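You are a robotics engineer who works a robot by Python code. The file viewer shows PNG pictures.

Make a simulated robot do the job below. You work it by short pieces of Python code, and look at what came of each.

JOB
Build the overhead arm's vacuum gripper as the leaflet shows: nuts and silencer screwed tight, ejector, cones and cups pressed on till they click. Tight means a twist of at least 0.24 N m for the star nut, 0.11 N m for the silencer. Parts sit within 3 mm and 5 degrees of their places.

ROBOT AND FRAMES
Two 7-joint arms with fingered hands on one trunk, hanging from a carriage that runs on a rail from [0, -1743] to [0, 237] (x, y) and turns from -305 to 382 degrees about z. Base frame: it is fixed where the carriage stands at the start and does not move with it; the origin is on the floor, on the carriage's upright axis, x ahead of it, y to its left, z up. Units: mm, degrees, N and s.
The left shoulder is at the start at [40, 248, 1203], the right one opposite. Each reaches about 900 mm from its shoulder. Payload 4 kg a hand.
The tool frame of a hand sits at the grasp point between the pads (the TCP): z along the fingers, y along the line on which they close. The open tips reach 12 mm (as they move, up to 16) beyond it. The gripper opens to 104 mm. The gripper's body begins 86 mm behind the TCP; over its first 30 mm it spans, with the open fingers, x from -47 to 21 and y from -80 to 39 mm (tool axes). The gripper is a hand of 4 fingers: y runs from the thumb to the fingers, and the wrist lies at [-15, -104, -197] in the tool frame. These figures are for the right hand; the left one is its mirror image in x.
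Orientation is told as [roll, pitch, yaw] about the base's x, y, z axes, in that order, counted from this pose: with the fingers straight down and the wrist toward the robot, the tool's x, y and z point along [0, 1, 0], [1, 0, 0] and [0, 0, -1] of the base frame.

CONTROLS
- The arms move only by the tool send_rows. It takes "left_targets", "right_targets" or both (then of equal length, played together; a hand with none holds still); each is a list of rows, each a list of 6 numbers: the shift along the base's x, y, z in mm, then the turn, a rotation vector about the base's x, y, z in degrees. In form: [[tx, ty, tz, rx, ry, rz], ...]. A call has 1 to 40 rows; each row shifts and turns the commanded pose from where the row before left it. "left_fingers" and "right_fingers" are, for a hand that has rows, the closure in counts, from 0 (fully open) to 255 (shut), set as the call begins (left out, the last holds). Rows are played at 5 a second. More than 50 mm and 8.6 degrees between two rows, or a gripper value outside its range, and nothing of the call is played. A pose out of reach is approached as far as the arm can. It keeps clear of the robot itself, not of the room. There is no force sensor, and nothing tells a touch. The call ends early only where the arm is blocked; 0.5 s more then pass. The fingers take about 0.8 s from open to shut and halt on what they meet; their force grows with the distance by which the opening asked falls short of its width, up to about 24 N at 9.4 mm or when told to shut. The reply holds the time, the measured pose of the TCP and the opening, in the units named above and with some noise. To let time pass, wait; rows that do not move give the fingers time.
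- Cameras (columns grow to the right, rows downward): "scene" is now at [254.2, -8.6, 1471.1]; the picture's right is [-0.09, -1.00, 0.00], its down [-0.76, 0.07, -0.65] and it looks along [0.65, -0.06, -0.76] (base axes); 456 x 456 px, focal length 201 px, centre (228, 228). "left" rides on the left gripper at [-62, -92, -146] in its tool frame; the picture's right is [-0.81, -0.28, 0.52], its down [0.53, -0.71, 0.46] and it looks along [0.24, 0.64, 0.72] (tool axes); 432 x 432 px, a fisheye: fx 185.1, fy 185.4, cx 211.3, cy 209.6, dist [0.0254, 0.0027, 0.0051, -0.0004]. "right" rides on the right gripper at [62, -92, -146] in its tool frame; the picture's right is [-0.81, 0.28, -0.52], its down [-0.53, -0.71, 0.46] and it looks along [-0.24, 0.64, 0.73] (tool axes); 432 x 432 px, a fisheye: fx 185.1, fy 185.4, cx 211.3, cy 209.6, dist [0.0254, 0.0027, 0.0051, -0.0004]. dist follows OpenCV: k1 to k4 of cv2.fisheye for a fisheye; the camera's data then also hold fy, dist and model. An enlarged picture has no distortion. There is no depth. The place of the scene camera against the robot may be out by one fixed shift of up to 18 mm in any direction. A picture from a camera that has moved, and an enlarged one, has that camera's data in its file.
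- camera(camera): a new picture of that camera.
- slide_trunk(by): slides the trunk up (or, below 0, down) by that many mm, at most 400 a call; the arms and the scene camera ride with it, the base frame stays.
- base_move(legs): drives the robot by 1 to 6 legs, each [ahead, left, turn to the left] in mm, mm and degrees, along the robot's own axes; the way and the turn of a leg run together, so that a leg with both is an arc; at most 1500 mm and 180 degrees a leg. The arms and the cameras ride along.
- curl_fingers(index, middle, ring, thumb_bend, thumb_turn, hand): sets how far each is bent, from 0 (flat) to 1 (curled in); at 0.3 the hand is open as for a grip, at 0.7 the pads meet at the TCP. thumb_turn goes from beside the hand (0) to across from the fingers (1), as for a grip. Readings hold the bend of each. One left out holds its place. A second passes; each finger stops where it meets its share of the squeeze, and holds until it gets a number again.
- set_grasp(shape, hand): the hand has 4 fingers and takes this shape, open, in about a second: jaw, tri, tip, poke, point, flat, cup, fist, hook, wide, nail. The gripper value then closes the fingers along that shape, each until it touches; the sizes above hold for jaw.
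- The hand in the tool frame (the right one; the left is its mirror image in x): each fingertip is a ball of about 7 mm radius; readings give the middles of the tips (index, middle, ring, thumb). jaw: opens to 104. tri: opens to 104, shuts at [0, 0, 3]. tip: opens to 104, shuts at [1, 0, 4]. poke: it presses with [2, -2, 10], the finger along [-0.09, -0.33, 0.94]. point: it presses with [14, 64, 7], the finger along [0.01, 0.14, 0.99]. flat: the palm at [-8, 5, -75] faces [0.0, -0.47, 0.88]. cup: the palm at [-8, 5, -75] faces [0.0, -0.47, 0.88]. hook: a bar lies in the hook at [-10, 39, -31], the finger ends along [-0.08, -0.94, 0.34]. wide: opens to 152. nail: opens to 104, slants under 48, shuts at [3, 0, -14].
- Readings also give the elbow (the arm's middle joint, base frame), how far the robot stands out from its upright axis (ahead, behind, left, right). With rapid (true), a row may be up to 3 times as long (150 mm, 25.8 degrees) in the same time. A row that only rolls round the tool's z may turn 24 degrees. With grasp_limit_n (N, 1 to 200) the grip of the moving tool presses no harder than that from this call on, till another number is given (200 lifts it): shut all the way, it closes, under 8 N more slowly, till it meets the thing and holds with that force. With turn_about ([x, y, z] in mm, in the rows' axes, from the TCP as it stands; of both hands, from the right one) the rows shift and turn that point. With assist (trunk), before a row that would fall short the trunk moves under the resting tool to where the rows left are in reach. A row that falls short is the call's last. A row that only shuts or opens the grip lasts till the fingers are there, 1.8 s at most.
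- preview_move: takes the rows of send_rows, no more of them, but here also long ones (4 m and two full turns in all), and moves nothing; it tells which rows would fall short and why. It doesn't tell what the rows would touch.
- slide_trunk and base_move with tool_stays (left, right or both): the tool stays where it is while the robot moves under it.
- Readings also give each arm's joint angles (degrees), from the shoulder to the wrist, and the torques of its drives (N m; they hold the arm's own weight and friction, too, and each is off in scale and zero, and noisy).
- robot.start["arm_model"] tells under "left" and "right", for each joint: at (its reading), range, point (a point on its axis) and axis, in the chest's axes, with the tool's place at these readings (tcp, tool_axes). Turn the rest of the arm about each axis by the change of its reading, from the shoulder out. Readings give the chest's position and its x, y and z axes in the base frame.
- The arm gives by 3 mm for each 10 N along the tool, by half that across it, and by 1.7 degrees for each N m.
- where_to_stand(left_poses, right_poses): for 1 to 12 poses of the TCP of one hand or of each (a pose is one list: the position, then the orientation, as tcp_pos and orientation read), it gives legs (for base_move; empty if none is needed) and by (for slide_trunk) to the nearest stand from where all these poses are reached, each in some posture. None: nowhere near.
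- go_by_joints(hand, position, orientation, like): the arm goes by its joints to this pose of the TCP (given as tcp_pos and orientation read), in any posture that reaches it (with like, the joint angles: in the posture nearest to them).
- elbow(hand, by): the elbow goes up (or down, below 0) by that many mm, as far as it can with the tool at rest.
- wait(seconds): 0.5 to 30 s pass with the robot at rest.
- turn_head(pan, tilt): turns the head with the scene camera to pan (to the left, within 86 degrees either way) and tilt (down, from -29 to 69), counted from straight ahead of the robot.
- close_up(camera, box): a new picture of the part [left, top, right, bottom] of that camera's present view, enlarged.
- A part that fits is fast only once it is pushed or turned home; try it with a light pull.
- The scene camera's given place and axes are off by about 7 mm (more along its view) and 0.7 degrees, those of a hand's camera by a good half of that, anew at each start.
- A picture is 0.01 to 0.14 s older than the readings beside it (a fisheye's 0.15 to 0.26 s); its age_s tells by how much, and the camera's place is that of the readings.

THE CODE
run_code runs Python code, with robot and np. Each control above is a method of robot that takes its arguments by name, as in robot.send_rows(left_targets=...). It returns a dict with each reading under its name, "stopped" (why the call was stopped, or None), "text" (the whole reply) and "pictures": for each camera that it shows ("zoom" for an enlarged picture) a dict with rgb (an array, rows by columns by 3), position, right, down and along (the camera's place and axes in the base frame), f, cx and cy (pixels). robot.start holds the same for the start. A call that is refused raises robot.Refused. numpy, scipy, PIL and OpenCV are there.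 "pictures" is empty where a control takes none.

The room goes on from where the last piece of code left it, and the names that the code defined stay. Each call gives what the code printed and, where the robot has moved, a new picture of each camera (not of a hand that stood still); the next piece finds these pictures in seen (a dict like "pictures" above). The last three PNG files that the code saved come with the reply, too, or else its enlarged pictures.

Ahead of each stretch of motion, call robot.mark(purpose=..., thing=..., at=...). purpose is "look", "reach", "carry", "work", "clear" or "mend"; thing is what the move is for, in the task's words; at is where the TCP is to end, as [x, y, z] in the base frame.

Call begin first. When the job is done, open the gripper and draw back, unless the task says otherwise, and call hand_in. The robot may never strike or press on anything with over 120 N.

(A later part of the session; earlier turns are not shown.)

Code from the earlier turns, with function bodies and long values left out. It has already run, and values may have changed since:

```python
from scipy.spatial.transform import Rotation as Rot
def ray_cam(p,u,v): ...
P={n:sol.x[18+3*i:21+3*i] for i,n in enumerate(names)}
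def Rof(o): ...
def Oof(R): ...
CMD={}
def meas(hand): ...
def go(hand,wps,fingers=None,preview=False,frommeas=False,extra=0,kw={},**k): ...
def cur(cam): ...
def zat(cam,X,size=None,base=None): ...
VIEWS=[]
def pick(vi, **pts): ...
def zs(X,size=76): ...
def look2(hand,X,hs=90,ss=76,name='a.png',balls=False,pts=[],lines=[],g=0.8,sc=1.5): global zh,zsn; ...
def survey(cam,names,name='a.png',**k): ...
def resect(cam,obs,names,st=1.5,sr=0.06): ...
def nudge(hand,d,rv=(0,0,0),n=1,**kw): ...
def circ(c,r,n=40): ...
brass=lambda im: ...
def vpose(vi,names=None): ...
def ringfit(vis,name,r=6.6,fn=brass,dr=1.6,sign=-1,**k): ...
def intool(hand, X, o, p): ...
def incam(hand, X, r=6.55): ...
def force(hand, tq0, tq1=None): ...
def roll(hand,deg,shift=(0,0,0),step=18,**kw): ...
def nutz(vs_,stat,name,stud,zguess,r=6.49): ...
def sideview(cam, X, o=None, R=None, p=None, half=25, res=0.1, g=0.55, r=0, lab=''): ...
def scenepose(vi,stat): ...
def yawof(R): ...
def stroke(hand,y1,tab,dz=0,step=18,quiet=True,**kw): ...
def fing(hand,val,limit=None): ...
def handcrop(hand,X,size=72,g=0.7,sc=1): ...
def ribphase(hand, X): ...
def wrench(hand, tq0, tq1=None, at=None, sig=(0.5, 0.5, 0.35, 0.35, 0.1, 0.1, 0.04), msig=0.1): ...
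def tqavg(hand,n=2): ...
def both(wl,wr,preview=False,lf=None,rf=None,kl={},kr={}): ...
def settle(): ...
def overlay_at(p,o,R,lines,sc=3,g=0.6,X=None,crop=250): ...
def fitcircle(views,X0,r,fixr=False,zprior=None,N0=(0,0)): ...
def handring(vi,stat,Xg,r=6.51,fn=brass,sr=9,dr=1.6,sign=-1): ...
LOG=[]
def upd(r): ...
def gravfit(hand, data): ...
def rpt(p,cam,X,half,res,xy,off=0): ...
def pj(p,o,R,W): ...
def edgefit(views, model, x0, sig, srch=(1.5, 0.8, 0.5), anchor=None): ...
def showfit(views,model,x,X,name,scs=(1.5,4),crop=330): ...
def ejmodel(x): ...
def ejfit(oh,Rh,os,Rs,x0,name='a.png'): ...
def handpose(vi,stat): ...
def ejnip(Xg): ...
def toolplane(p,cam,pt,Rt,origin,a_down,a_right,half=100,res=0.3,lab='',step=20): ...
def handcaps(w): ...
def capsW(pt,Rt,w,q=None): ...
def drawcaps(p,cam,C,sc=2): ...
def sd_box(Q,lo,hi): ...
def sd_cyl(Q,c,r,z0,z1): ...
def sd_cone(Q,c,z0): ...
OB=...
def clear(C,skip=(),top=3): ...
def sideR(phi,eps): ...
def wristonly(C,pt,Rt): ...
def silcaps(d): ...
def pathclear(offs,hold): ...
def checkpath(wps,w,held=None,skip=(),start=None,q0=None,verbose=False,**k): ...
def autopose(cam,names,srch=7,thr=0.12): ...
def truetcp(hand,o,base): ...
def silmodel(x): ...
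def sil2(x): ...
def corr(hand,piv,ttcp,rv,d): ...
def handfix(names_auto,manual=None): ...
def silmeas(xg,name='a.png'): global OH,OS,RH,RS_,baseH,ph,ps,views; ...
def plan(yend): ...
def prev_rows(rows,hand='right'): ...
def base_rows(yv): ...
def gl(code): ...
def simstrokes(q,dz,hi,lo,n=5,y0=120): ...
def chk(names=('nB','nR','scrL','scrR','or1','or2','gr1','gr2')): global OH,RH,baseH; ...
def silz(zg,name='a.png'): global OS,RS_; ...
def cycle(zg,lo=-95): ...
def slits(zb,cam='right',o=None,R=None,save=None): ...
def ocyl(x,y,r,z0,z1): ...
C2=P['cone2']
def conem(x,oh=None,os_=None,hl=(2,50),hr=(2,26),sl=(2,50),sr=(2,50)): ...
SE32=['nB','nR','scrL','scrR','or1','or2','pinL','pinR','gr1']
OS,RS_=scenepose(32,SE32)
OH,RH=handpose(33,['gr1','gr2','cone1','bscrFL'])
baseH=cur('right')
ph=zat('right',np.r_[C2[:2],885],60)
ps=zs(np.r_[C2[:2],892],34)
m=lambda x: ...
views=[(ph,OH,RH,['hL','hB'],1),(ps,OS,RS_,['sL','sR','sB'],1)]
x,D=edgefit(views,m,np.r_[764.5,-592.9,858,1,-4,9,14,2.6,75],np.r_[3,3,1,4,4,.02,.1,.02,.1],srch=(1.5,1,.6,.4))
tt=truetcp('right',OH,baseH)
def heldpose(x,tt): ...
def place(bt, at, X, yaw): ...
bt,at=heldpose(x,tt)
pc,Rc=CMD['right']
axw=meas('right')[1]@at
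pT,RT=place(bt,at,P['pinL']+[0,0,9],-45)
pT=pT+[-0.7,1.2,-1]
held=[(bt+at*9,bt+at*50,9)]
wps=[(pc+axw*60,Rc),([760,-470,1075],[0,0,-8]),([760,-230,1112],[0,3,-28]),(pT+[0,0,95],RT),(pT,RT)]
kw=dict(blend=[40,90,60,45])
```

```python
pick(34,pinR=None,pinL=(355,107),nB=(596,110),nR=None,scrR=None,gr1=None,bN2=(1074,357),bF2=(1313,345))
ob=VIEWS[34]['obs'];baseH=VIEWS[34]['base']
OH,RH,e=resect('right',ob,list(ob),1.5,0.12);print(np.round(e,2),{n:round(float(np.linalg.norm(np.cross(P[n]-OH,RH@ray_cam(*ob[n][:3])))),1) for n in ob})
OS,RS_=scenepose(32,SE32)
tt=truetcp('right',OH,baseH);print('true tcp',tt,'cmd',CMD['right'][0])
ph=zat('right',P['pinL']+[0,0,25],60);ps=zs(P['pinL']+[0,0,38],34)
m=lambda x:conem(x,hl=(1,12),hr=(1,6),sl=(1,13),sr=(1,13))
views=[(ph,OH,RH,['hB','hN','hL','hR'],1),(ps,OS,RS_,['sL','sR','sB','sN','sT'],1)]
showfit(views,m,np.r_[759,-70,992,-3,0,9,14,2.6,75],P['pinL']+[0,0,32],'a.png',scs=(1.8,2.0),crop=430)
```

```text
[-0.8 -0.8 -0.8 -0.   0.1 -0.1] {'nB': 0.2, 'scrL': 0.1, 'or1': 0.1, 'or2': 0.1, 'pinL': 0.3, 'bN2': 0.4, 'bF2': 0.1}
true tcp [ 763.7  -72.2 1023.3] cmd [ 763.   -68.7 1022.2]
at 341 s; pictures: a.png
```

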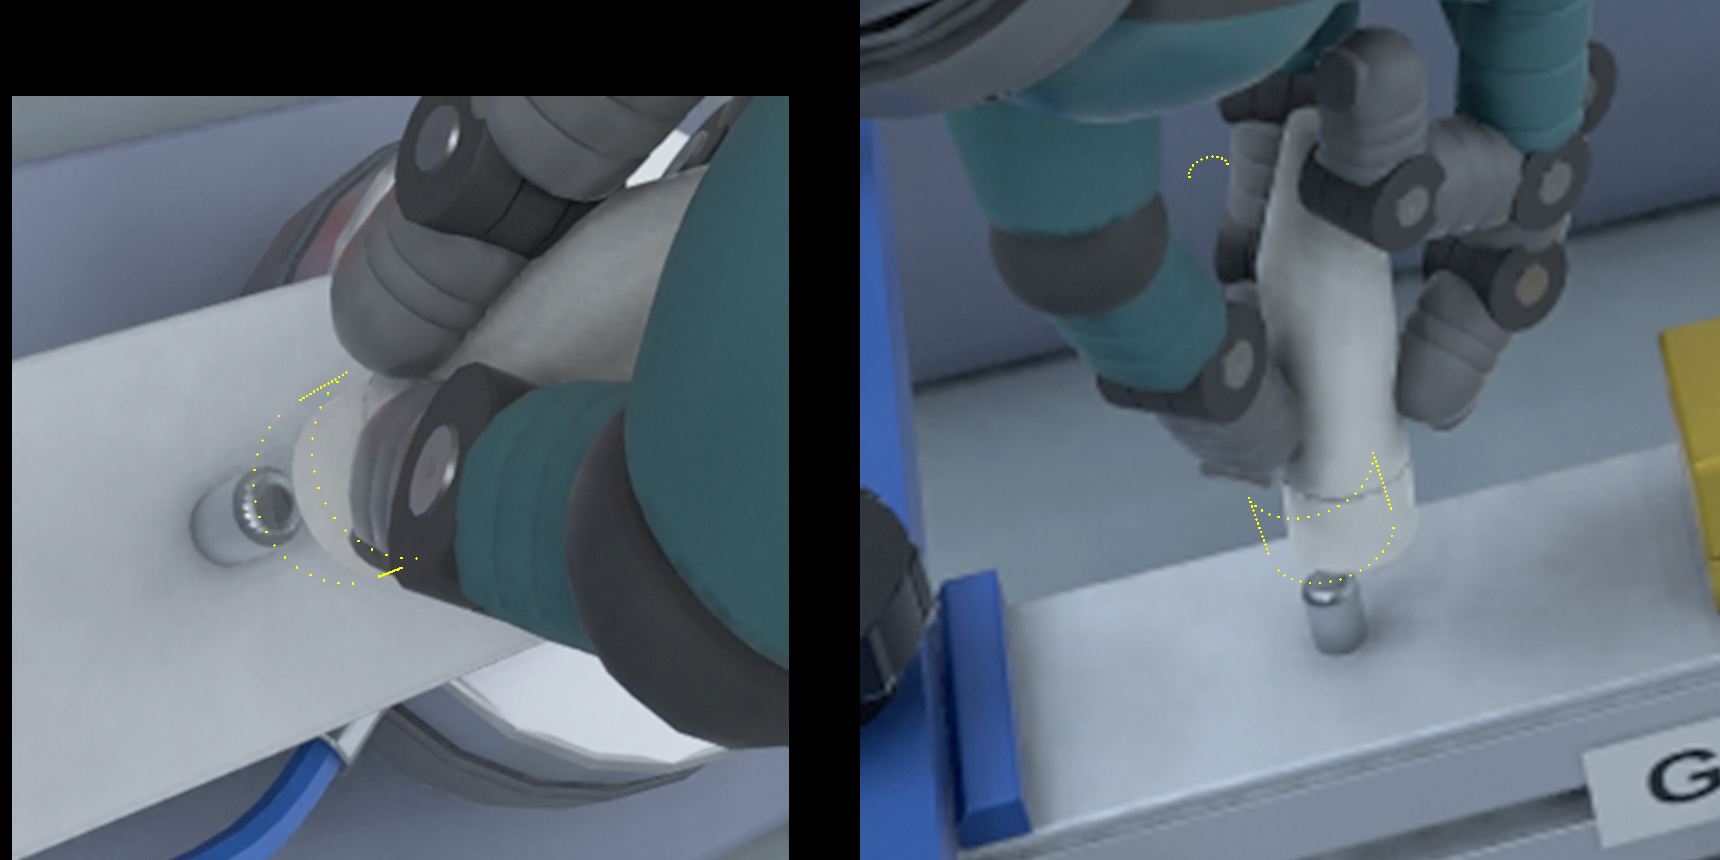

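```python
def cone3(x,spec):
    c=x[:3];Rm=Rot.from_rotvec(np.radians(np.r_[x[3:5],0])).as_matrix();out={};ax=Rm[:,2];r=9.0
    for key,o_ in(('h',OH),('s',OS)):
        d=o_-c;h=d@ax;d=d-ax*h;D=np.linalg.norm(d);d/=D;s=np.cross(ax,d);ca=r/D;sa=np.sqrt(1-ca*ca)
        for k,tl in spec.items():
            if k[0]!=key: continue
            sg=-1 if k[1]=='L' else 1;t=np.linspace(*tl,10)[:,None]
            if tl[0]<52.5: out[k]=c+r*(ca*d+sg*sa*s)+t*ax
            else:
                sl=(9-2.6)/22.5;ha=52.5+9/sl;cb=np.clip(-sl*(h-ha)/D,-1,1);out[k]=c+(9-sl*(t-52.5))*(cb*d+sg*np.sqrt(1-cb*cb)*s)+t*ax
        th=np.radians(np.linspace(*spec.get('_'+key,(-70,70)),16))[:,None];out[key+'B']=c+r*(np.cos(th)*d+np.sin(th)*s)
        out[key+'N']=out[key+'B']+ax*14
        th=np.radians(np.linspace(*spec.get('_t',(90,270)),10))[:,None];out[key+'T']=c+2.6*(np.cos(th)*d+np.sin(th)*s)+ax*75
    return out
spec={'sL1':(2,13),'sR1':(2,13),'sR2':(42,51),'sL2':(46,52),'sL3':(54,73),'hL1':(1,12),'hL2':(44,52),'hL3':(53,62),'_t':(180,270)}
m=lambda x:cone3(x,spec)
views=[(ph,OH,RH,['hB','hL1','hL2','hL3'],1),(ps,OS,RS_,['sL1','sR1','sR2','sL2','sL3','sB','sN','sT'],1)]
x,D=edgefit(views,m,np.r_[760,-73.3,993,5,3],np.r_[3,3,3,6,6],srch=(2,1.2,.7,.4));print(np.round(x,2).tolist())
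showfit(views,m,x,P['pinL']+[0,0,32],'a.png',scs=(1.8,2.0),crop=430)
```

```text
[758.03, -73.07, 992.59, 5.31, 5.15]
at 341 s; pictures: a.png
```

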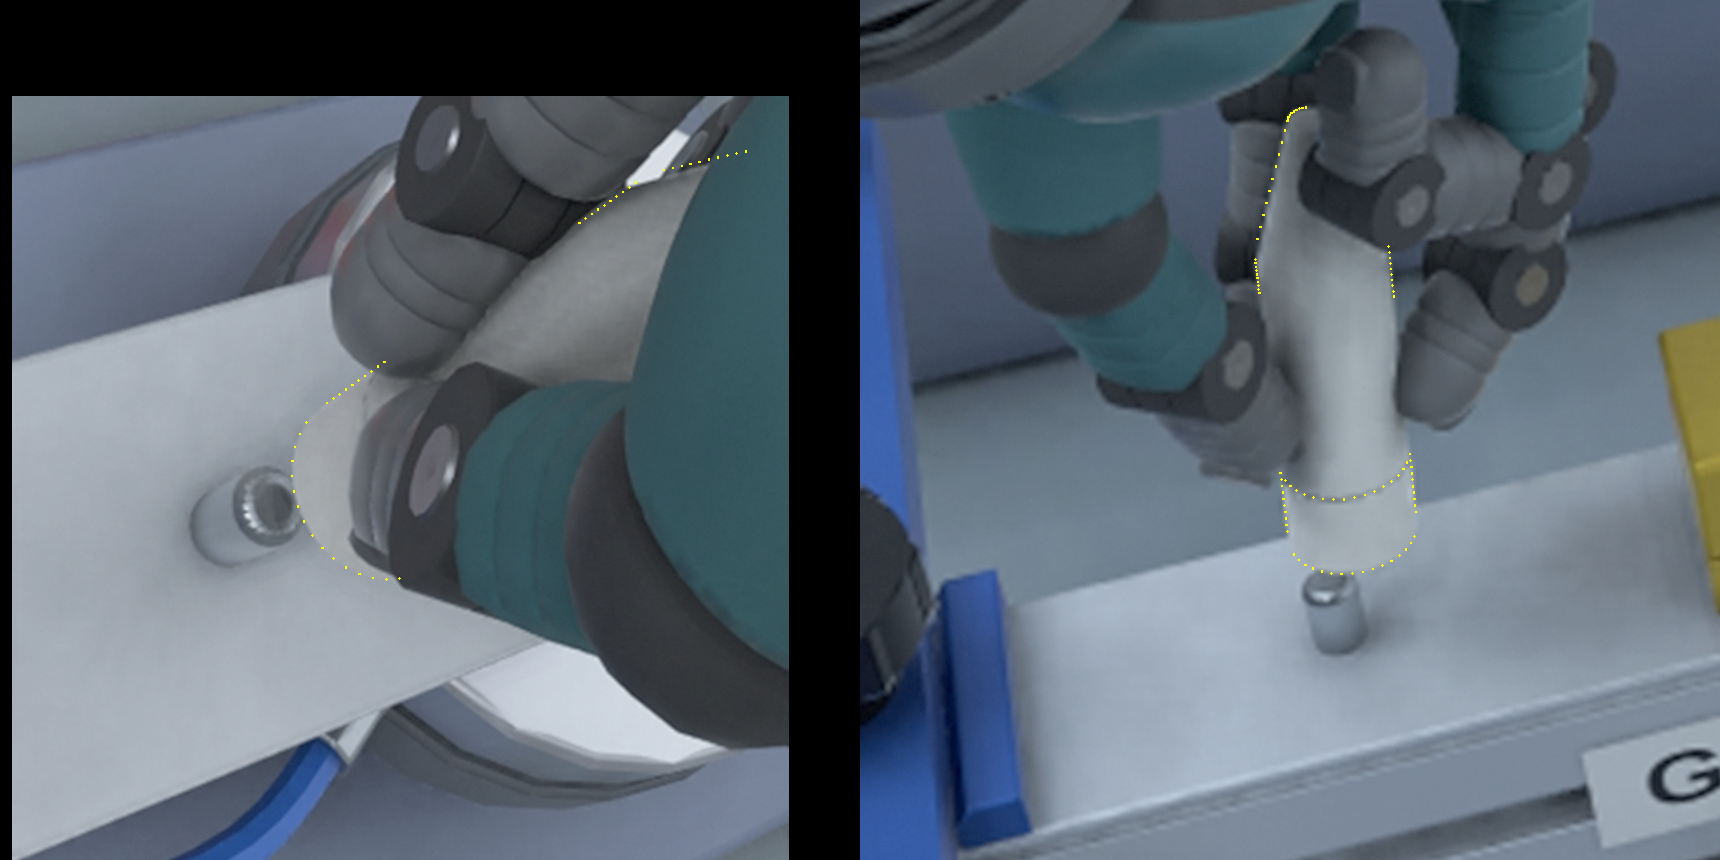

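```python
rv=np.r_[-x[3:5],0];d=corr('right',x[:3],tt,rv,P['pinL']+[0,0,3.5]-x[:3]);print(d)
nudge('right',d,rv,n=3);settle()
HL=['nB','scrL','or1','or2','bN2','bF2']
def conemeas(xg,vi,HL,pin,sp=None,hk=('hB','hL1','hL2','hL3'),sk=('sL1','sR1','sR2','sL2','sL3','sB','sN','sT'),tilt=(0,0)):
    global OH,RH,baseH,OS,RS_,tt,ph,ps
    OH,RH=handpose(vi,HL);baseH=cur('right');tt=truetcp('right',OH,baseH)
    OS,RS_=scenepose(32,[k for k in SE32 if k!=pin])
    ph=zat('right',xg+[0,0,18],60);ps=zs(xg+[0,0,30],34)
    m=lambda x:cone3(x,sp or spec);views=[(ph,OH,RH,list(hk),1),(ps,OS,RS_,list(sk),1)]
    x,D=edgefit(views,m,np.r_[xg,tilt],np.r_[3,3,3,6,6],srch=(2,1.2,.7,.4));print('cone',np.round(x,2).tolist(),'off',x[:3]-P[pin],'tcp',tt,'cmd',CMD['right'][0],'in hand',heldpose(x,tt))
    showfit(views,m,x,xg+[0,0,22],'a.png',scs=(1.4,1.6),crop=350);return x
x=conemeas(P['pinL']+[0,0,3.5],34,HL,'pinL')
```

```text
[-0.9  7.9 -7.2]
err [ 1.  -1.7  0.9] [0.04, 0.17, 0.31]
t 341.6 right [763.1, -62.5, 1015.9] [-0.7, -3.2, -44.7] w 4.9 q [-51.7, 135.0, 8.9, 85.2, 91.3, -69.5, 130.6]
   tips [[8.7, 1.4, 3.2], [-15.5, 8.3, 4.1], [-26.1, -3.6, -65.9], [-0.4, -12.4, 1.6]] tq [17.26, 6.69, 5.15, -5.26, -0.5, -0.41, 0.09]
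resect [1.11, -1.17, 0.04, 0.1, 0.23, -0.0] ['scrL', 'or1', 'or2', 'bN2']
cone [760.19, -67.74, 985.51, -0.79, 0.27] off [0.3 0.3 3.8] tcp [ 764.3  -63.9 1016.5] cmd [ 762.1  -60.8 1015. ] in hand (array([-5.2, -2. , 31. ]), array([ 0.,  0., -1.]))
at 342 s; pictures: scene, right, a.png
```

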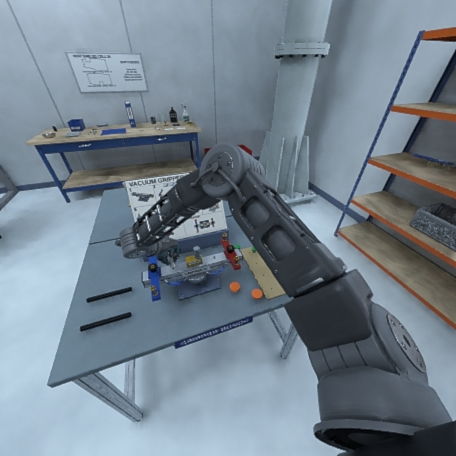

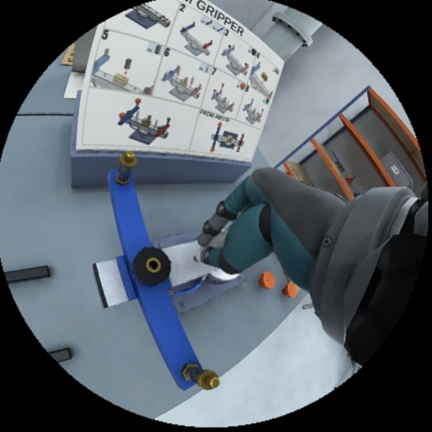

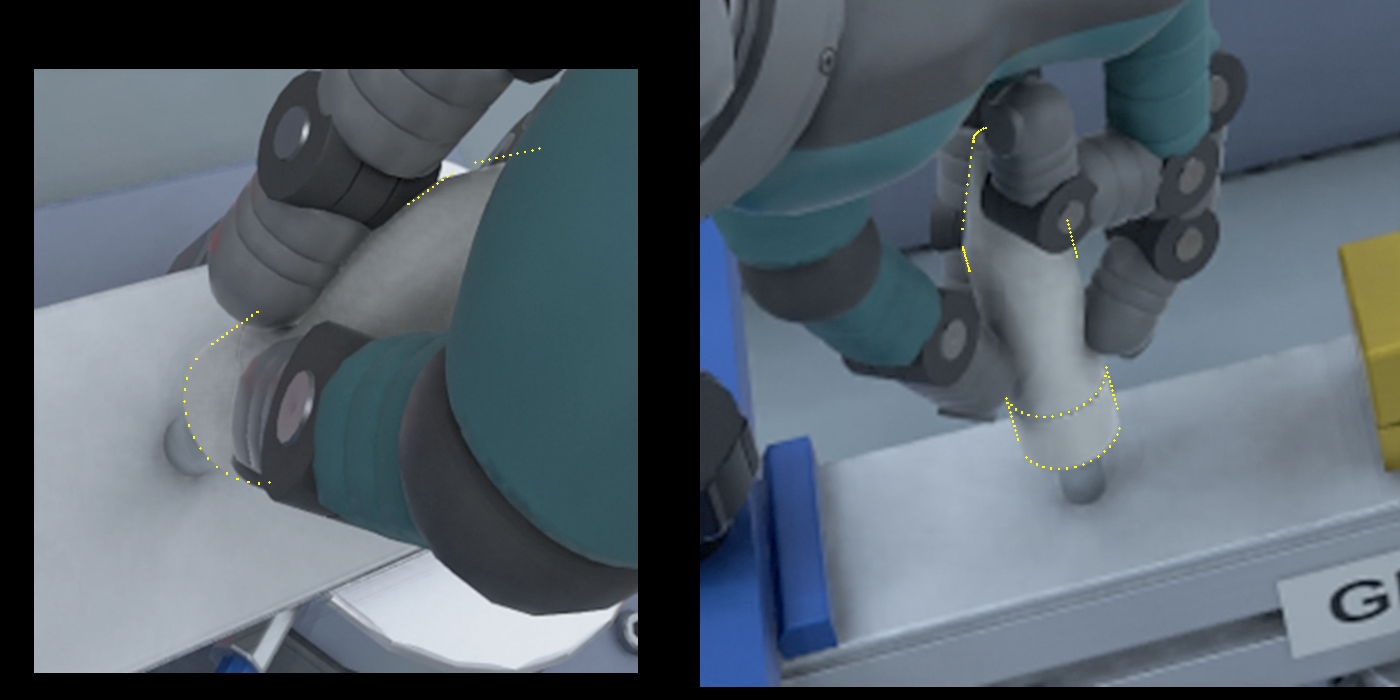

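```python
tq_free=np.mean([l[2] for l in LOG[-2:]],0)
robot.mark(purpose='work',thing='white cone',at=(CMD['right'][0]+[0,0,-20]).tolist())
nudge('right',[-0.2,-0.2,-13],n=3);settle();wrench('right',tq_free)
x=conemeas(P['pinL']+[0,0,-8.5],34,HL,'pinL')
```

```text
err [ 0.9 -3.   1. ] [0.04, 0.17, 0.31]
t 343.2 right [762.8, -64.0, 1003.0] [-0.7, -3.2, -44.7] w 5.7 q [-53.7, 135.0, 9.2, 84.7, 90.9, -68.5, 131.5]
   tips [[6.8, -1.6, 2.4], [-9.7, 12.4, 5.3], [-26.1, -3.6, -65.9], [-6.1, -12.9, 2.6]] tq [16.62, 6.97, 5.56, -5.03, -0.31, -0.21, 0.13]
F [-0.8 -0.1 -0.5] M [0.02, 0.0, -0.05] sd Fz 0.8 Mz 0.08
resect [0.86, -1.03, 0.32, 0.1, 0.24, -0.08] ['scrL', 'or1', 'or2', 'bN2']
cone [759.63, -67.78, 972.03, 1.12, 1.31] off [-0.3  0.2 -9.7] tcp [ 764.4  -64.9 1003.1] cmd [ 761.9  -61.  1002. ] in hand (array([-5.1, -3.1, 31. ]), array([-0. ,  0.1, -1. ]))
at 344 s; pictures: scene, right, a.png
```

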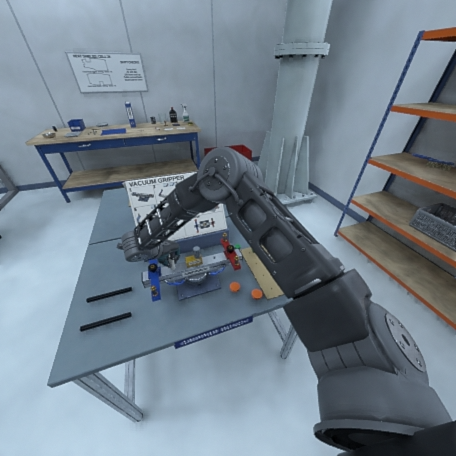

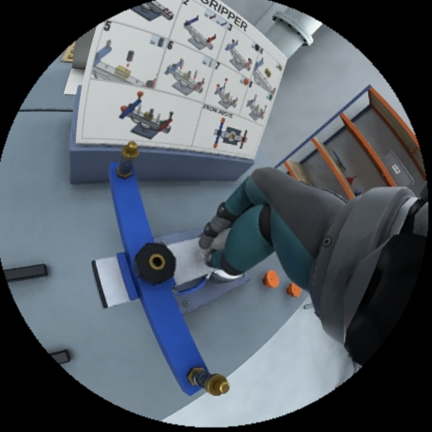

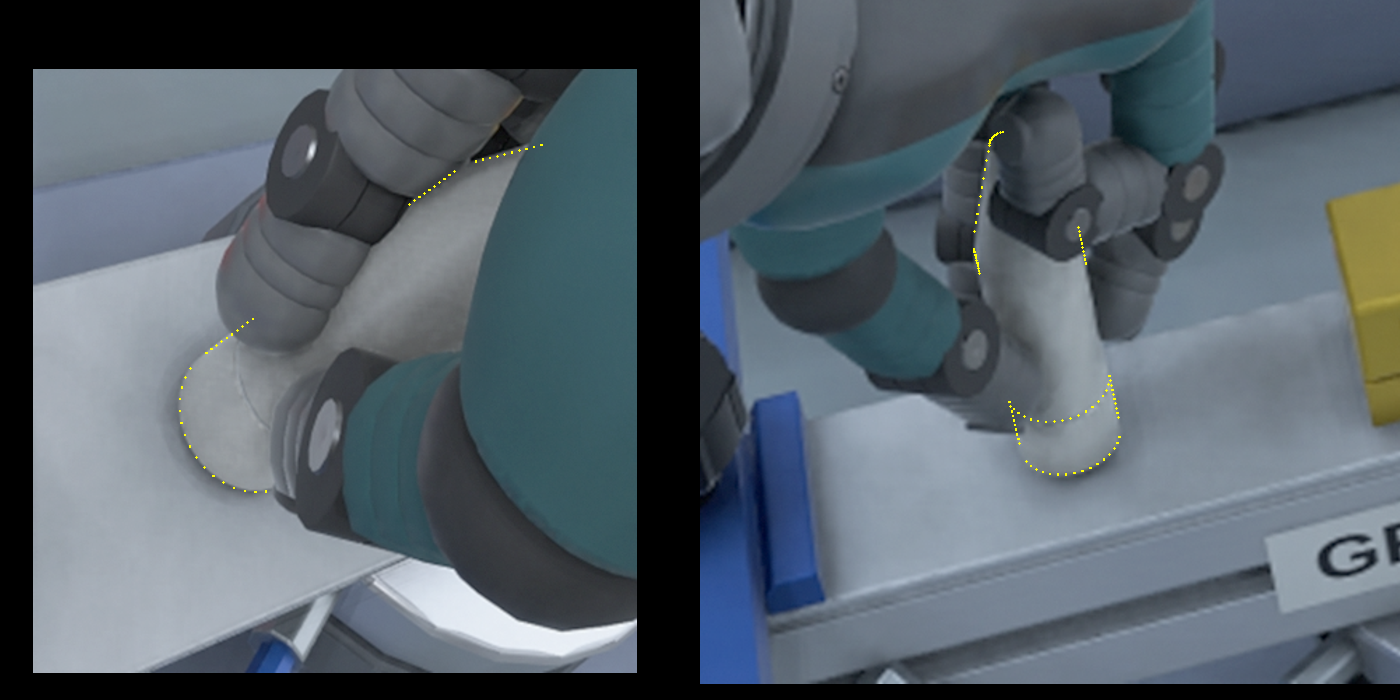

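```python
nudge('right',[0,0.3,-6],n=2);settle();wrench('right',tq_free)
x=conemeas(P['pinL']+[0,0,-11.5],34,HL,'pinL')
```

```text
err [ 0.8 -3.2  4.2] [-0.17, -0.04, 0.21]
t 344.6 right [762.7, -63.9, 1000.2] [-0.7, -3.5, -44.8] w 5.5 q [-54.5, 135.2, 9.5, 84.4, 90.9, -68.5, 131.9]
   tips [[8.3, -2.8, 2.9], [-7.6, 13.0, 5.7], [-26.1, -3.6, -65.9], [-4.3, -13.3, 2.1]] tq [13.86, 5.92, 5.47, -4.52, -0.24, 1.0, 0.18]
F [ 3.7  2.  -9.4] M [0.01, -0.02, -0.09] sd Fz 0.8 Mz 0.08
resect [0.4, -0.74, 1.21, 0.03, 0.21, -0.05] ['scrL', 'or1', 'or2', 'bN2']
cone [759.32, -68.17, 969.55, -0.61, 1.12] off [ -0.6  -0.2 -12.2] tcp [ 764.9  -64.1 1000.4] cmd [761.9 -60.7 996. ] in hand (array([-6.4, -3. , 30.8]), array([ 0. ,  0.1, -1. ]))
at 345 s; pictures: scene, right, a.png
```

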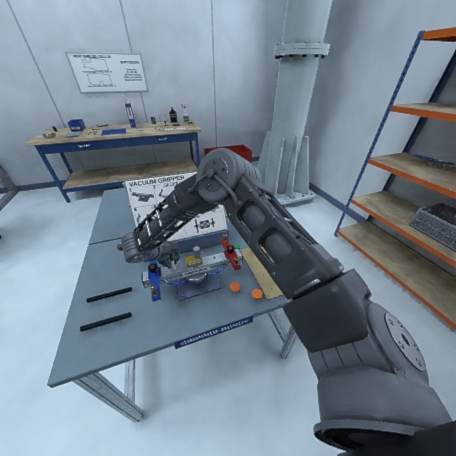

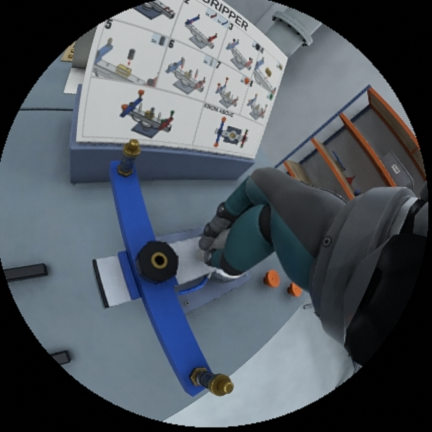

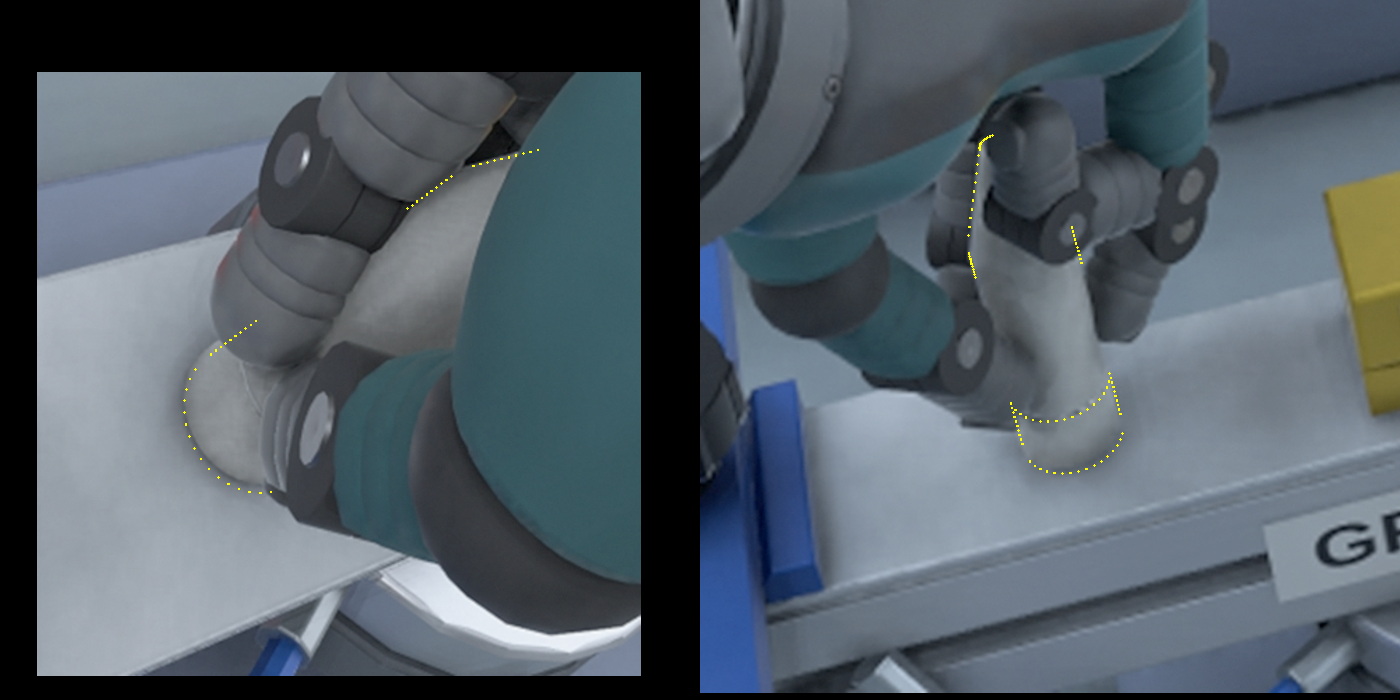

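```python
nudge('right',[0,0,-3],n=1);wrench('right',tq_free)
nudge('right',[0,0,8.7],n=3);settle();wrench('right',tq_free)
x=conemeas(P['pinL']+[0,0,-11.8],34,HL,'pinL')
```

```text
err [ 1.6 -3.2  6.3] [-0.17, -0.04, 0.31]
t 345.5 right [763.5, -63.9, 999.3] [-0.7, -3.5, -44.7] w 5.5 q [-54.6, 135.2, 9.6, 84.3, 90.9, -68.4, 131.9]
   tips [[5.8, -4.5, -0.2], [-9.5, 12.1, 4.1], [-26.1, -3.6, -65.9], [-4.3, -13.3, 2.1]] tq [11.09, 4.6, 3.94, -3.82, -0.21, 1.42, 0.23]
F [  5.9   3.  -16.3] M [-0.02, -0.03, -0.05] sd Fz 0.8 Mz 0.08
err [ 0.1 -3.2 -1.1] [-0.17, 0.24, 0.4]
t 346.4 right [762.0, -63.9, 1000.6] [-0.9, -3.3, -44.6] w 5.5 q [-54.1, 135.1, 9.5, 84.6, 90.9, -68.5, 131.7]
   tips [[7.5, -4.9, 0.3], [-9.0, 14.5, 4.5], [-26.1, -3.6, -65.9], [-2.4, -11.8, 1.8]] tq [17.8, 7.21, 5.44, -5.98, -0.83, -0.91, 0.18]
F [2.5 0.5 2.3] M [0.02, -0.02, -0.04] sd Fz 0.8 Mz 0.08
resect [0.9, -1.05, 0.04, 0.14, 0.29, -0.07] ['scrL', 'or1', 'or2', 'bN2']
cone [759.87, -67.89, 970.86, 0.22, -0.87] off [ -0.    0.1 -10.9] tcp [ 763.5  -64.6 1000.6] cmd [ 761.9  -60.7 1001.7] in hand (array([-4.5, -2. , 29.8]), array([-0. ,  0.1, -1. ]))
at 347 s; pictures: scene, a.png
```

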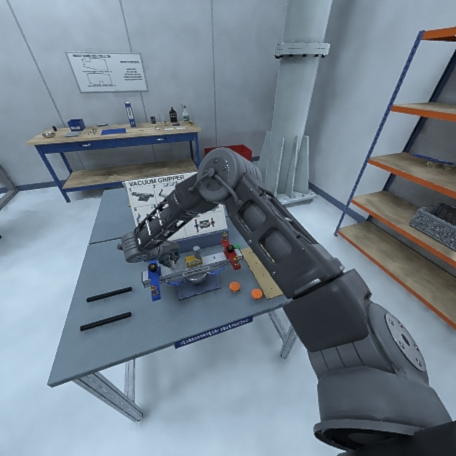

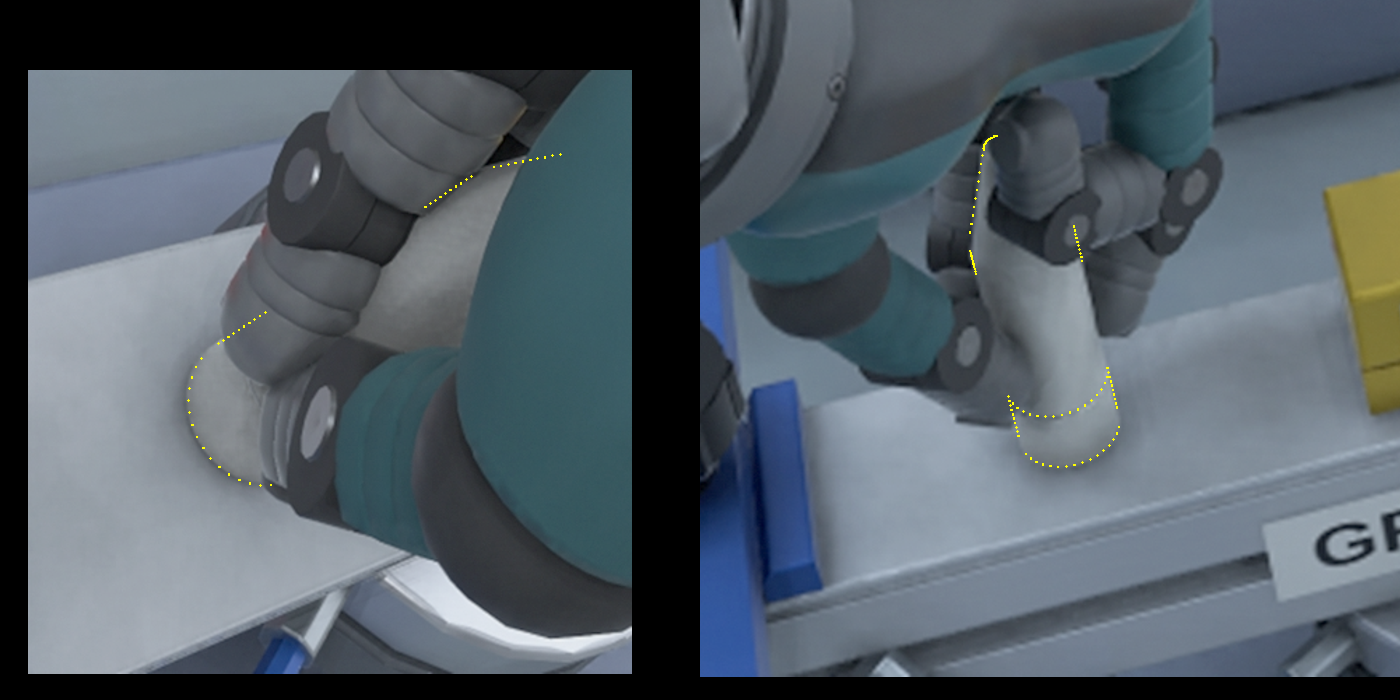

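```python
nudge('right',[0,0,2.5],n=1);settle();wrench('right',tq_free)
x=conemeas(P['pinL']+[0,0,-10],34,HL,'pinL')
```

```text
err [-0.6 -3.6 -3.1] [-0.24, 0.45, 0.39]
t 347.4 right [761.3, -64.3, 1001.1] [-1.1, -3.2, -44.6] w 4.1 q [-53.9, 135.0, 9.4, 84.5, 90.9, -68.6, 131.3]
   tips [[6.8, -5.0, -0.4], [-8.2, 13.2, 5.1], [-26.1, -3.6, -65.9], [-1.3, -12.6, 2.3]] tq [20.28, 8.17, 6.66, -8.35, -1.5, -0.67, 0.34]
F [3.4 1.4 5.8] M [-0.01, -0.05, -0.11] sd Fz 0.8 Mz 0.08
resect [0.37, -0.31, 0.41, 0.05, 0.22, -0.13] ['scrL', 'or1', 'or2', 'bN2']
cone [759.99, -67.85, 970.91, 0.06, -1.06] off [  0.1   0.2 -10.8] tcp [ 762.8  -65.7 1001.6] cmd [ 761.9  -60.7 1004.2] in hand (array([-2.9, -2.2, 30.7]), array([-0.,  0., -1.]))
at 348 s; pictures: scene, a.png
```

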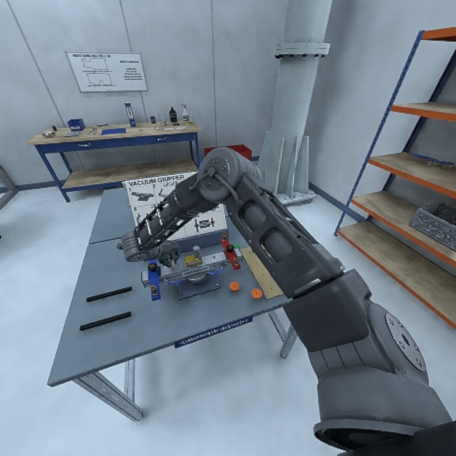

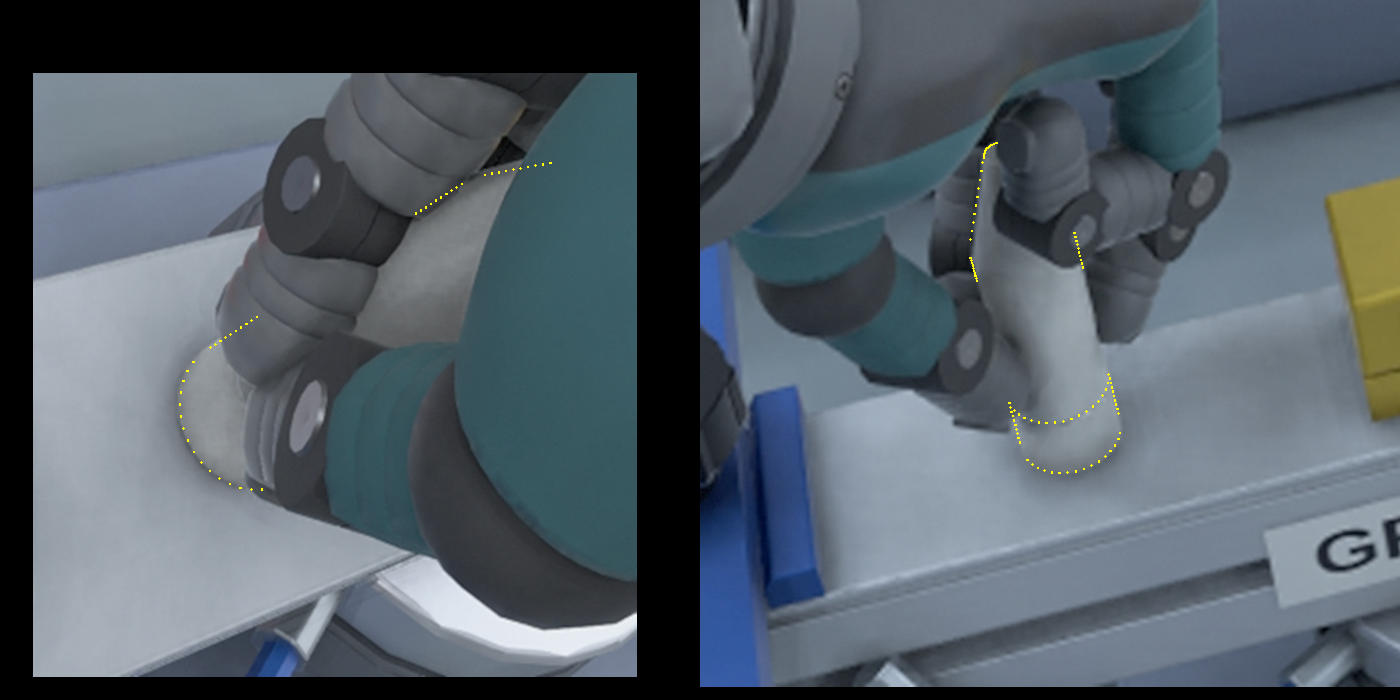

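```python
nudge('right',[0,0,-6],n=2);wrench('right',tq_free)
robot.mark(purpose='clear',thing='white cone',at=[762,-62,1095])
fing('right',140);settle()
x=conemeas(P['pinL']+[0,0,-11.5],34,HL,'pinL',sp={'sL1':(2,40),'sR1':(2,40),'sL2':(40,52),'sL3':(54,73),'hL1':(1,40),'hL2':(40,52),'hR1':(2,25),'_t':(180,270)},hk=('hB','hL1','hL2','hR1'),sk=('sL1','sR1','sL2','sL3','sB','sN','sT'))
```

```text
err [-0.2 -3.8  2.4] [-0.1, 0.03, 0.31]
t 348.6 right [761.7, -64.5, 1000.6] [-0.7, -3.4, -44.7] w 4.1 q [-54.1, 134.9, 9.4, 84.7, 90.7, -68.6, 131.9]
   tips [[7.1, -6.3, 0.6], [-8.8, 12.4, 4.4], [-26.1, -3.6, -65.9], [-1.2, -12.6, 1.6]] tq [15.44, 6.05, 5.28, -6.5, -0.97, 0.66, 0.3]
F [ 6.   2.8 -6.4] M [-0.02, 0.02, -0.06] sd Fz 0.8 Mz 0.08
fingers 140 err [ 1.2 -3.5  0.3] w 47.9 tq [17.49, 6.65, 5.21, -4.86, -0.5, -0.47, 0.12] tips [[9.4, 31.1, 4.0], [-8.5, 32.0, 3.8], [0.7, -31.2, 3.6]]
resect [1.41, 0.14, -1.1, 0.07, 0.25, 0.0] ['scrL', 'or1', 'or2', 'bN2']
cone [760.25, -67.89, 970.21, 0.29, -0.24] off [  0.3   0.1 -11.5] tcp [764.5 -65.  998.8] cmd [761.9 -60.7 998.2] in hand (array([-4.7, -2.6, 28.6]), array([-0. ,  0.1, -1. ]))
at 351 s; pictures: scene, right, a.png
```

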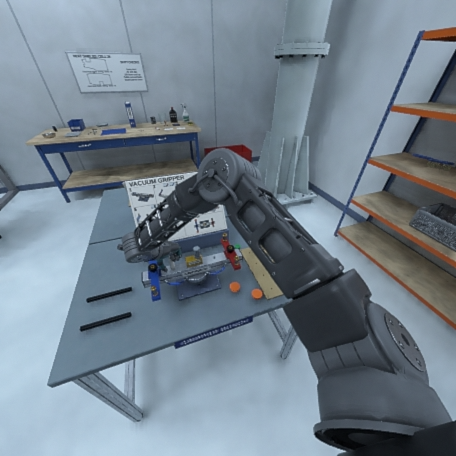

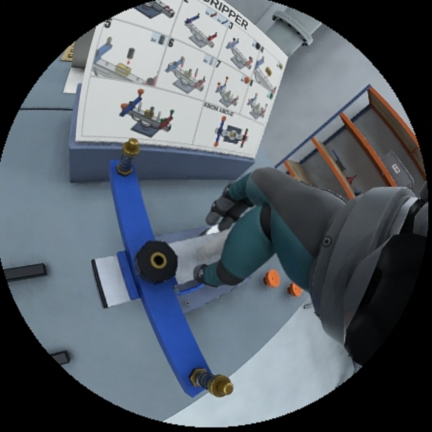

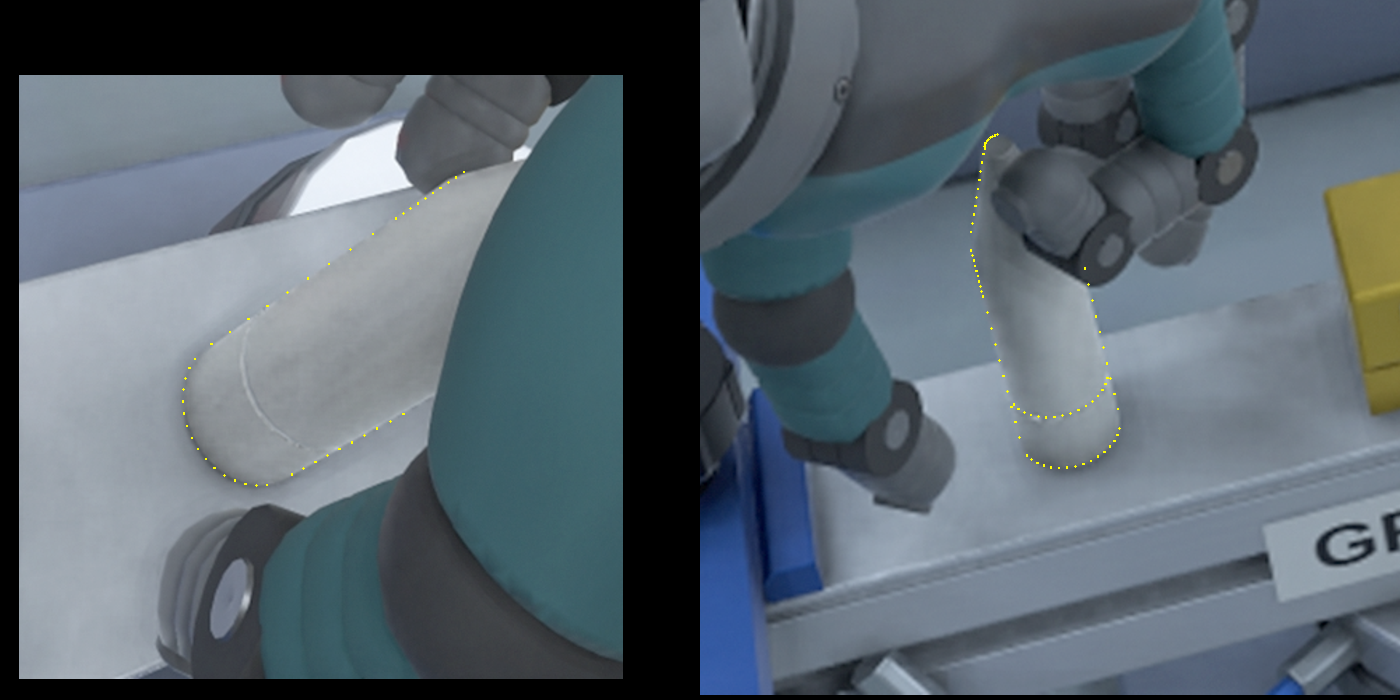

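```python
OB['coneL']=ocyl(760,-67.9,9,969,1045)
C1=P['cone1'];pc,Rc=CMD['right']
wps=[(pc+[-1,-2,95],Rc),([762,-400,1085],[0,0,-10]),([C1[0]-1.5,C1[1]+2,1000],[0,0,3]),([C1[0]-1.8,C1[1]+2,890],[0,0,5])]
kw=dict(blend=[28,70,45])
q,end=checkpath(wps,31,**kw);r=go('right',wps,preview=True,**kw)
if 'every row' in r['text']:
    robot.mark(purpose='reach',thing='white cone',at=[C1[0],C1[1],890])
    go('right',wps,**kw);settle()
    v=survey('right',['gr1','gr2','bscrNL','bscrFL','bscrFR','or2','nR','rF'],'a.png',cols=6,srch=5)
```

```text
20 rows; least clearances [(6.2, 0, 'coneL', 'ring'), (11.4, 1, 'coneL', 'middletip'), (13.2, 19, 'cone1', 'ring'), (13.7, 18, 'cone1', 'middletip')] q end [  62.  119. -122.   85.   50.   -2.   72.] margin 25 elbow [ 432.3 -546.3 1356.2]
20 rows: every row is in reach
right fingertips at the last pose, as now bent (base frame): [[795.0, -507.0, 886.0], [796.0, -524.0, 886.0], [760.0, -544.0, 946.0], [733.0, -521.0, 887.0]]
rows 20 err [ 1.3 -1.7 -0.2] [0.19, 0.12, 0.1]
["right joints allow a turn about the tool's z of: [160.0, -80.0]"]
t 354.9 right [764.6, -517.6, 889.8] [0.2, 0.1, 5.1] w 47.9 q [60.7, 118.5, -120.9, 84.8, 62.7, -1.4, 59.3]
   tips [[8.4, 29.9, 3.7], [-8.5, 32.0, 3.8], [-25.0, -6.4, -56.6], [0.7, -31.2, 3.6]] tq [-2.33, 8.91, 5.96, -4.42, -0.03, 0.29, 0.08]
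view 35 right ['gr1', 'gr2', 'bscrNL', 'bscrFL', 'bscrFR', 'nR', 'rF']
at 355 s; pictures: scene, right, a.png
```

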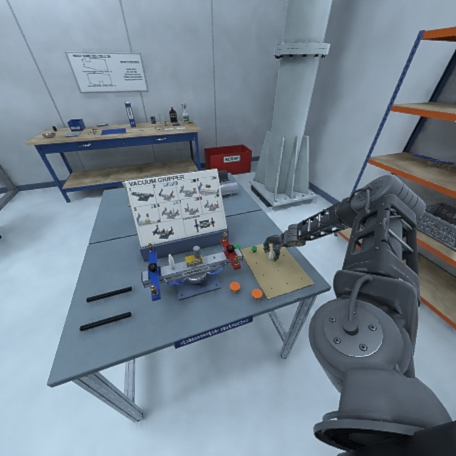

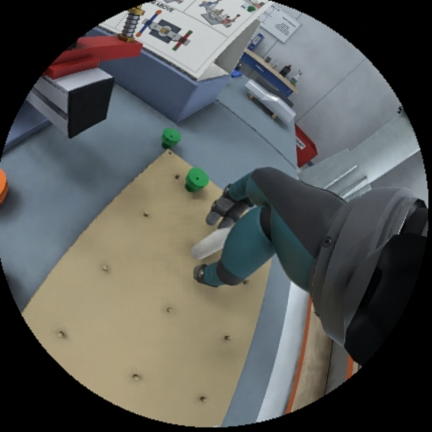

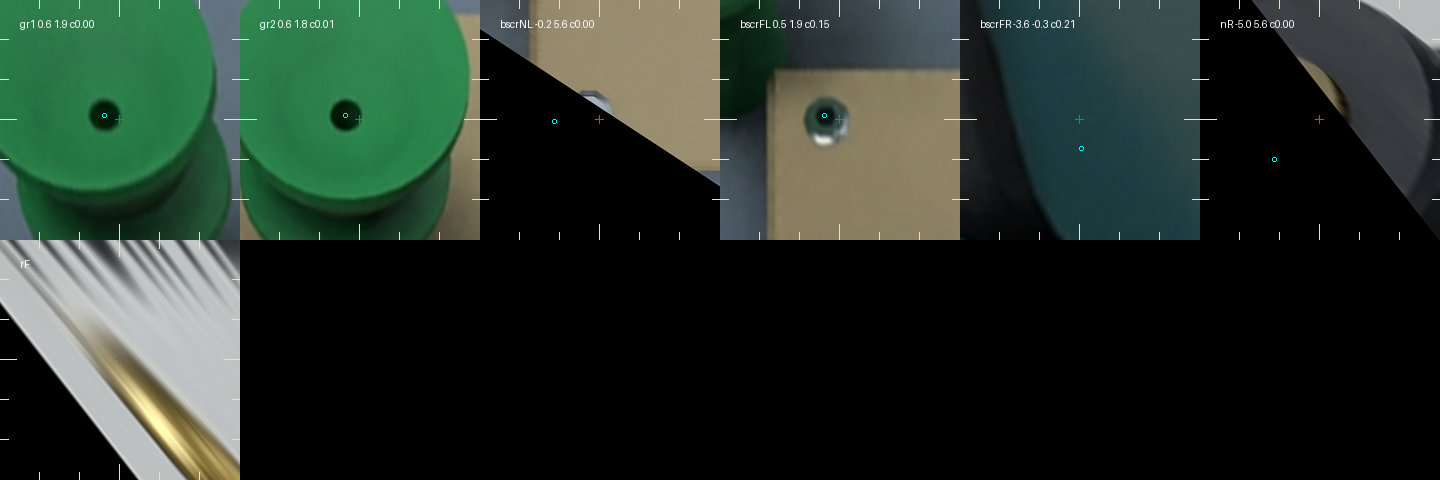

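```python
pick(35,bscrNL=None,bscrFR=None,nR=None);ob=VIEWS[35]['obs'];baseH=VIEWS[35]['base']
OH,RH,e=resect('right',ob,list(ob),1.5,0.1);print(np.round(e,2))
OS,RS_=scenepose(32,[k for k in SE32 if k!='pinL'])
ph=zat('right',np.r_[C1[:2],885],60);ps=zs(np.r_[C1[:2],892],34)
sp={'sL1':(2,50),'sR1':(2,50),'sL3':(54,73),'hL1':(1,50),'hR1':(2,28)}
m=lambda x:cone3(x,sp)
views=[(ph,OH,RH,['hL1','hR1','hB'],1),(ps,OS,RS_,['sL1','sR1','sL3','sB','sN'],1)]
x,D=edgefit(views,m,np.r_[C1[:2],858,0,0],np.r_[5,5,1,2,2],srch=(1.5,1,.6,.4));print(np.round(x,2).tolist())
showfit(views,m,x,np.r_[C1[:2],888],'a.png',scs=(1.3,1.5),crop=330)
tt=truetcp('right',OH,baseH);print('true tcp',tt,'cmd',CMD['right'][0],heldpose(x,tt))
```

```text
[-0.3 -1.7 -0.2 -0.   0.  -0. ]
[765.22, -517.89, 857.87, -0.45, -1.11]
true tcp [ 764.5 -517.9  890.4] cmd [ 763.3 -515.9  890. ] (array([-0.1,  0.8, 32.5]), array([ 0., -0., -1.]))
at 355 s; pictures: a.png
```

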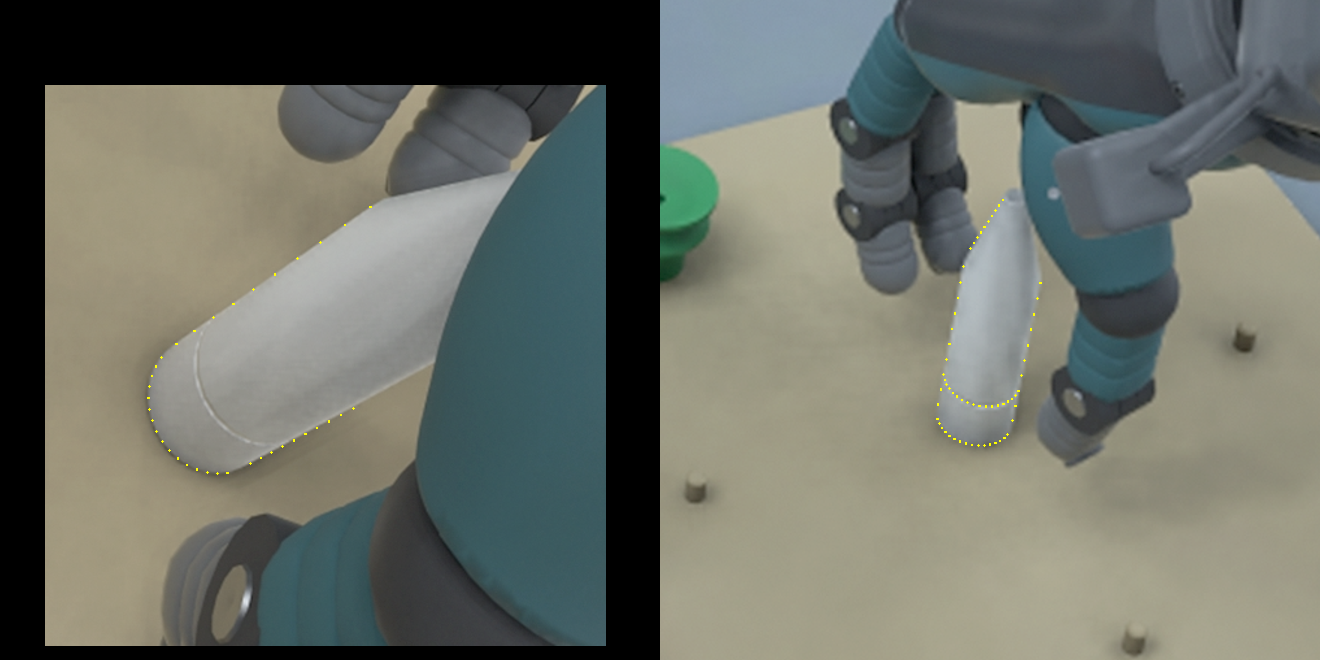

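```python
nudge('right',[2.2,-0.4,0])
fing('right',255,limit=9)
OH,RH=handpose(35,['gr1','gr2','bscrFL']);baseH=cur('right');tt=truetcp('right',OH,baseH)
ph=zat('right',np.r_[C1[:2],885],60);ps=zs(np.r_[C1[:2],892],34)
sp={'sL1':(2,14),'sL2':(40,52),'sR1':(2,10),'sR2':(40,52),'sL3':(54,73),'hL1':(1,14),'hL2':(42,52)}
m=lambda x:cone3(x,sp)
views=[(ph,OH,RH,['hL1','hL2','hB'],1),(ps,OS,RS_,['sL1','sL2','sR1','sL3','sB','sN'],1)]
x,D=edgefit(views,m,np.r_[C1[:2],858,0,0],np.r_[5,5,1,4,4],srch=(1.5,1,.6,.4));print(np.round(x,2).tolist())
showfit(views,m,x,np.r_[C1[:2],888],'a.png',scs=(1.3,1.5),crop=330)
print('true tcp',tt,'cmd',CMD['right'][0],heldpose(x,tt))
```

```text
err [ 0.5 -1.7 -1.3] [0.19, 0.12, 0.1]
t 355.8 right [766.0, -518.0, 888.7] [0.2, 0.1, 5.1] w 47.9 q [59.8, 118.1, -120.5, 84.4, 63.1, -0.9, 59.6]
   tips [[8.4, 29.9, 3.7], [-8.5, 32.0, 3.8], [-25.0, -6.4, -56.6], [0.7, -31.2, 3.6]] tq [-2.81, 8.93, 6.06, -4.55, 0.12, 0.4, 0.2]
fingers 255 err [ 1.6 -2.2  0. ] w 10.8 tq [-1.96, 9.18, 5.9, -4.17, -0.04, 0.42, 0.05] tips [[8.7, 11.0, 3.8], [-7.4, 9.7, 3.4], [0.4, -16.4, 3.0]]
resect [-0.31, 0.32, 0.76, 0.05, -0.04, -0.02] ['gr1', 'gr2', 'bscrFL']
[764.58, -517.9, 857.91, 0.0, -0.84]
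true tcp [ 766.8 -518.8  891.2] cmd [ 765.5 -516.3  890. ] (array([ 1. , -2.1, 33.3]), array([ 0., -0., -1.]))
at 358 s; pictures: scene, right, a.png
```

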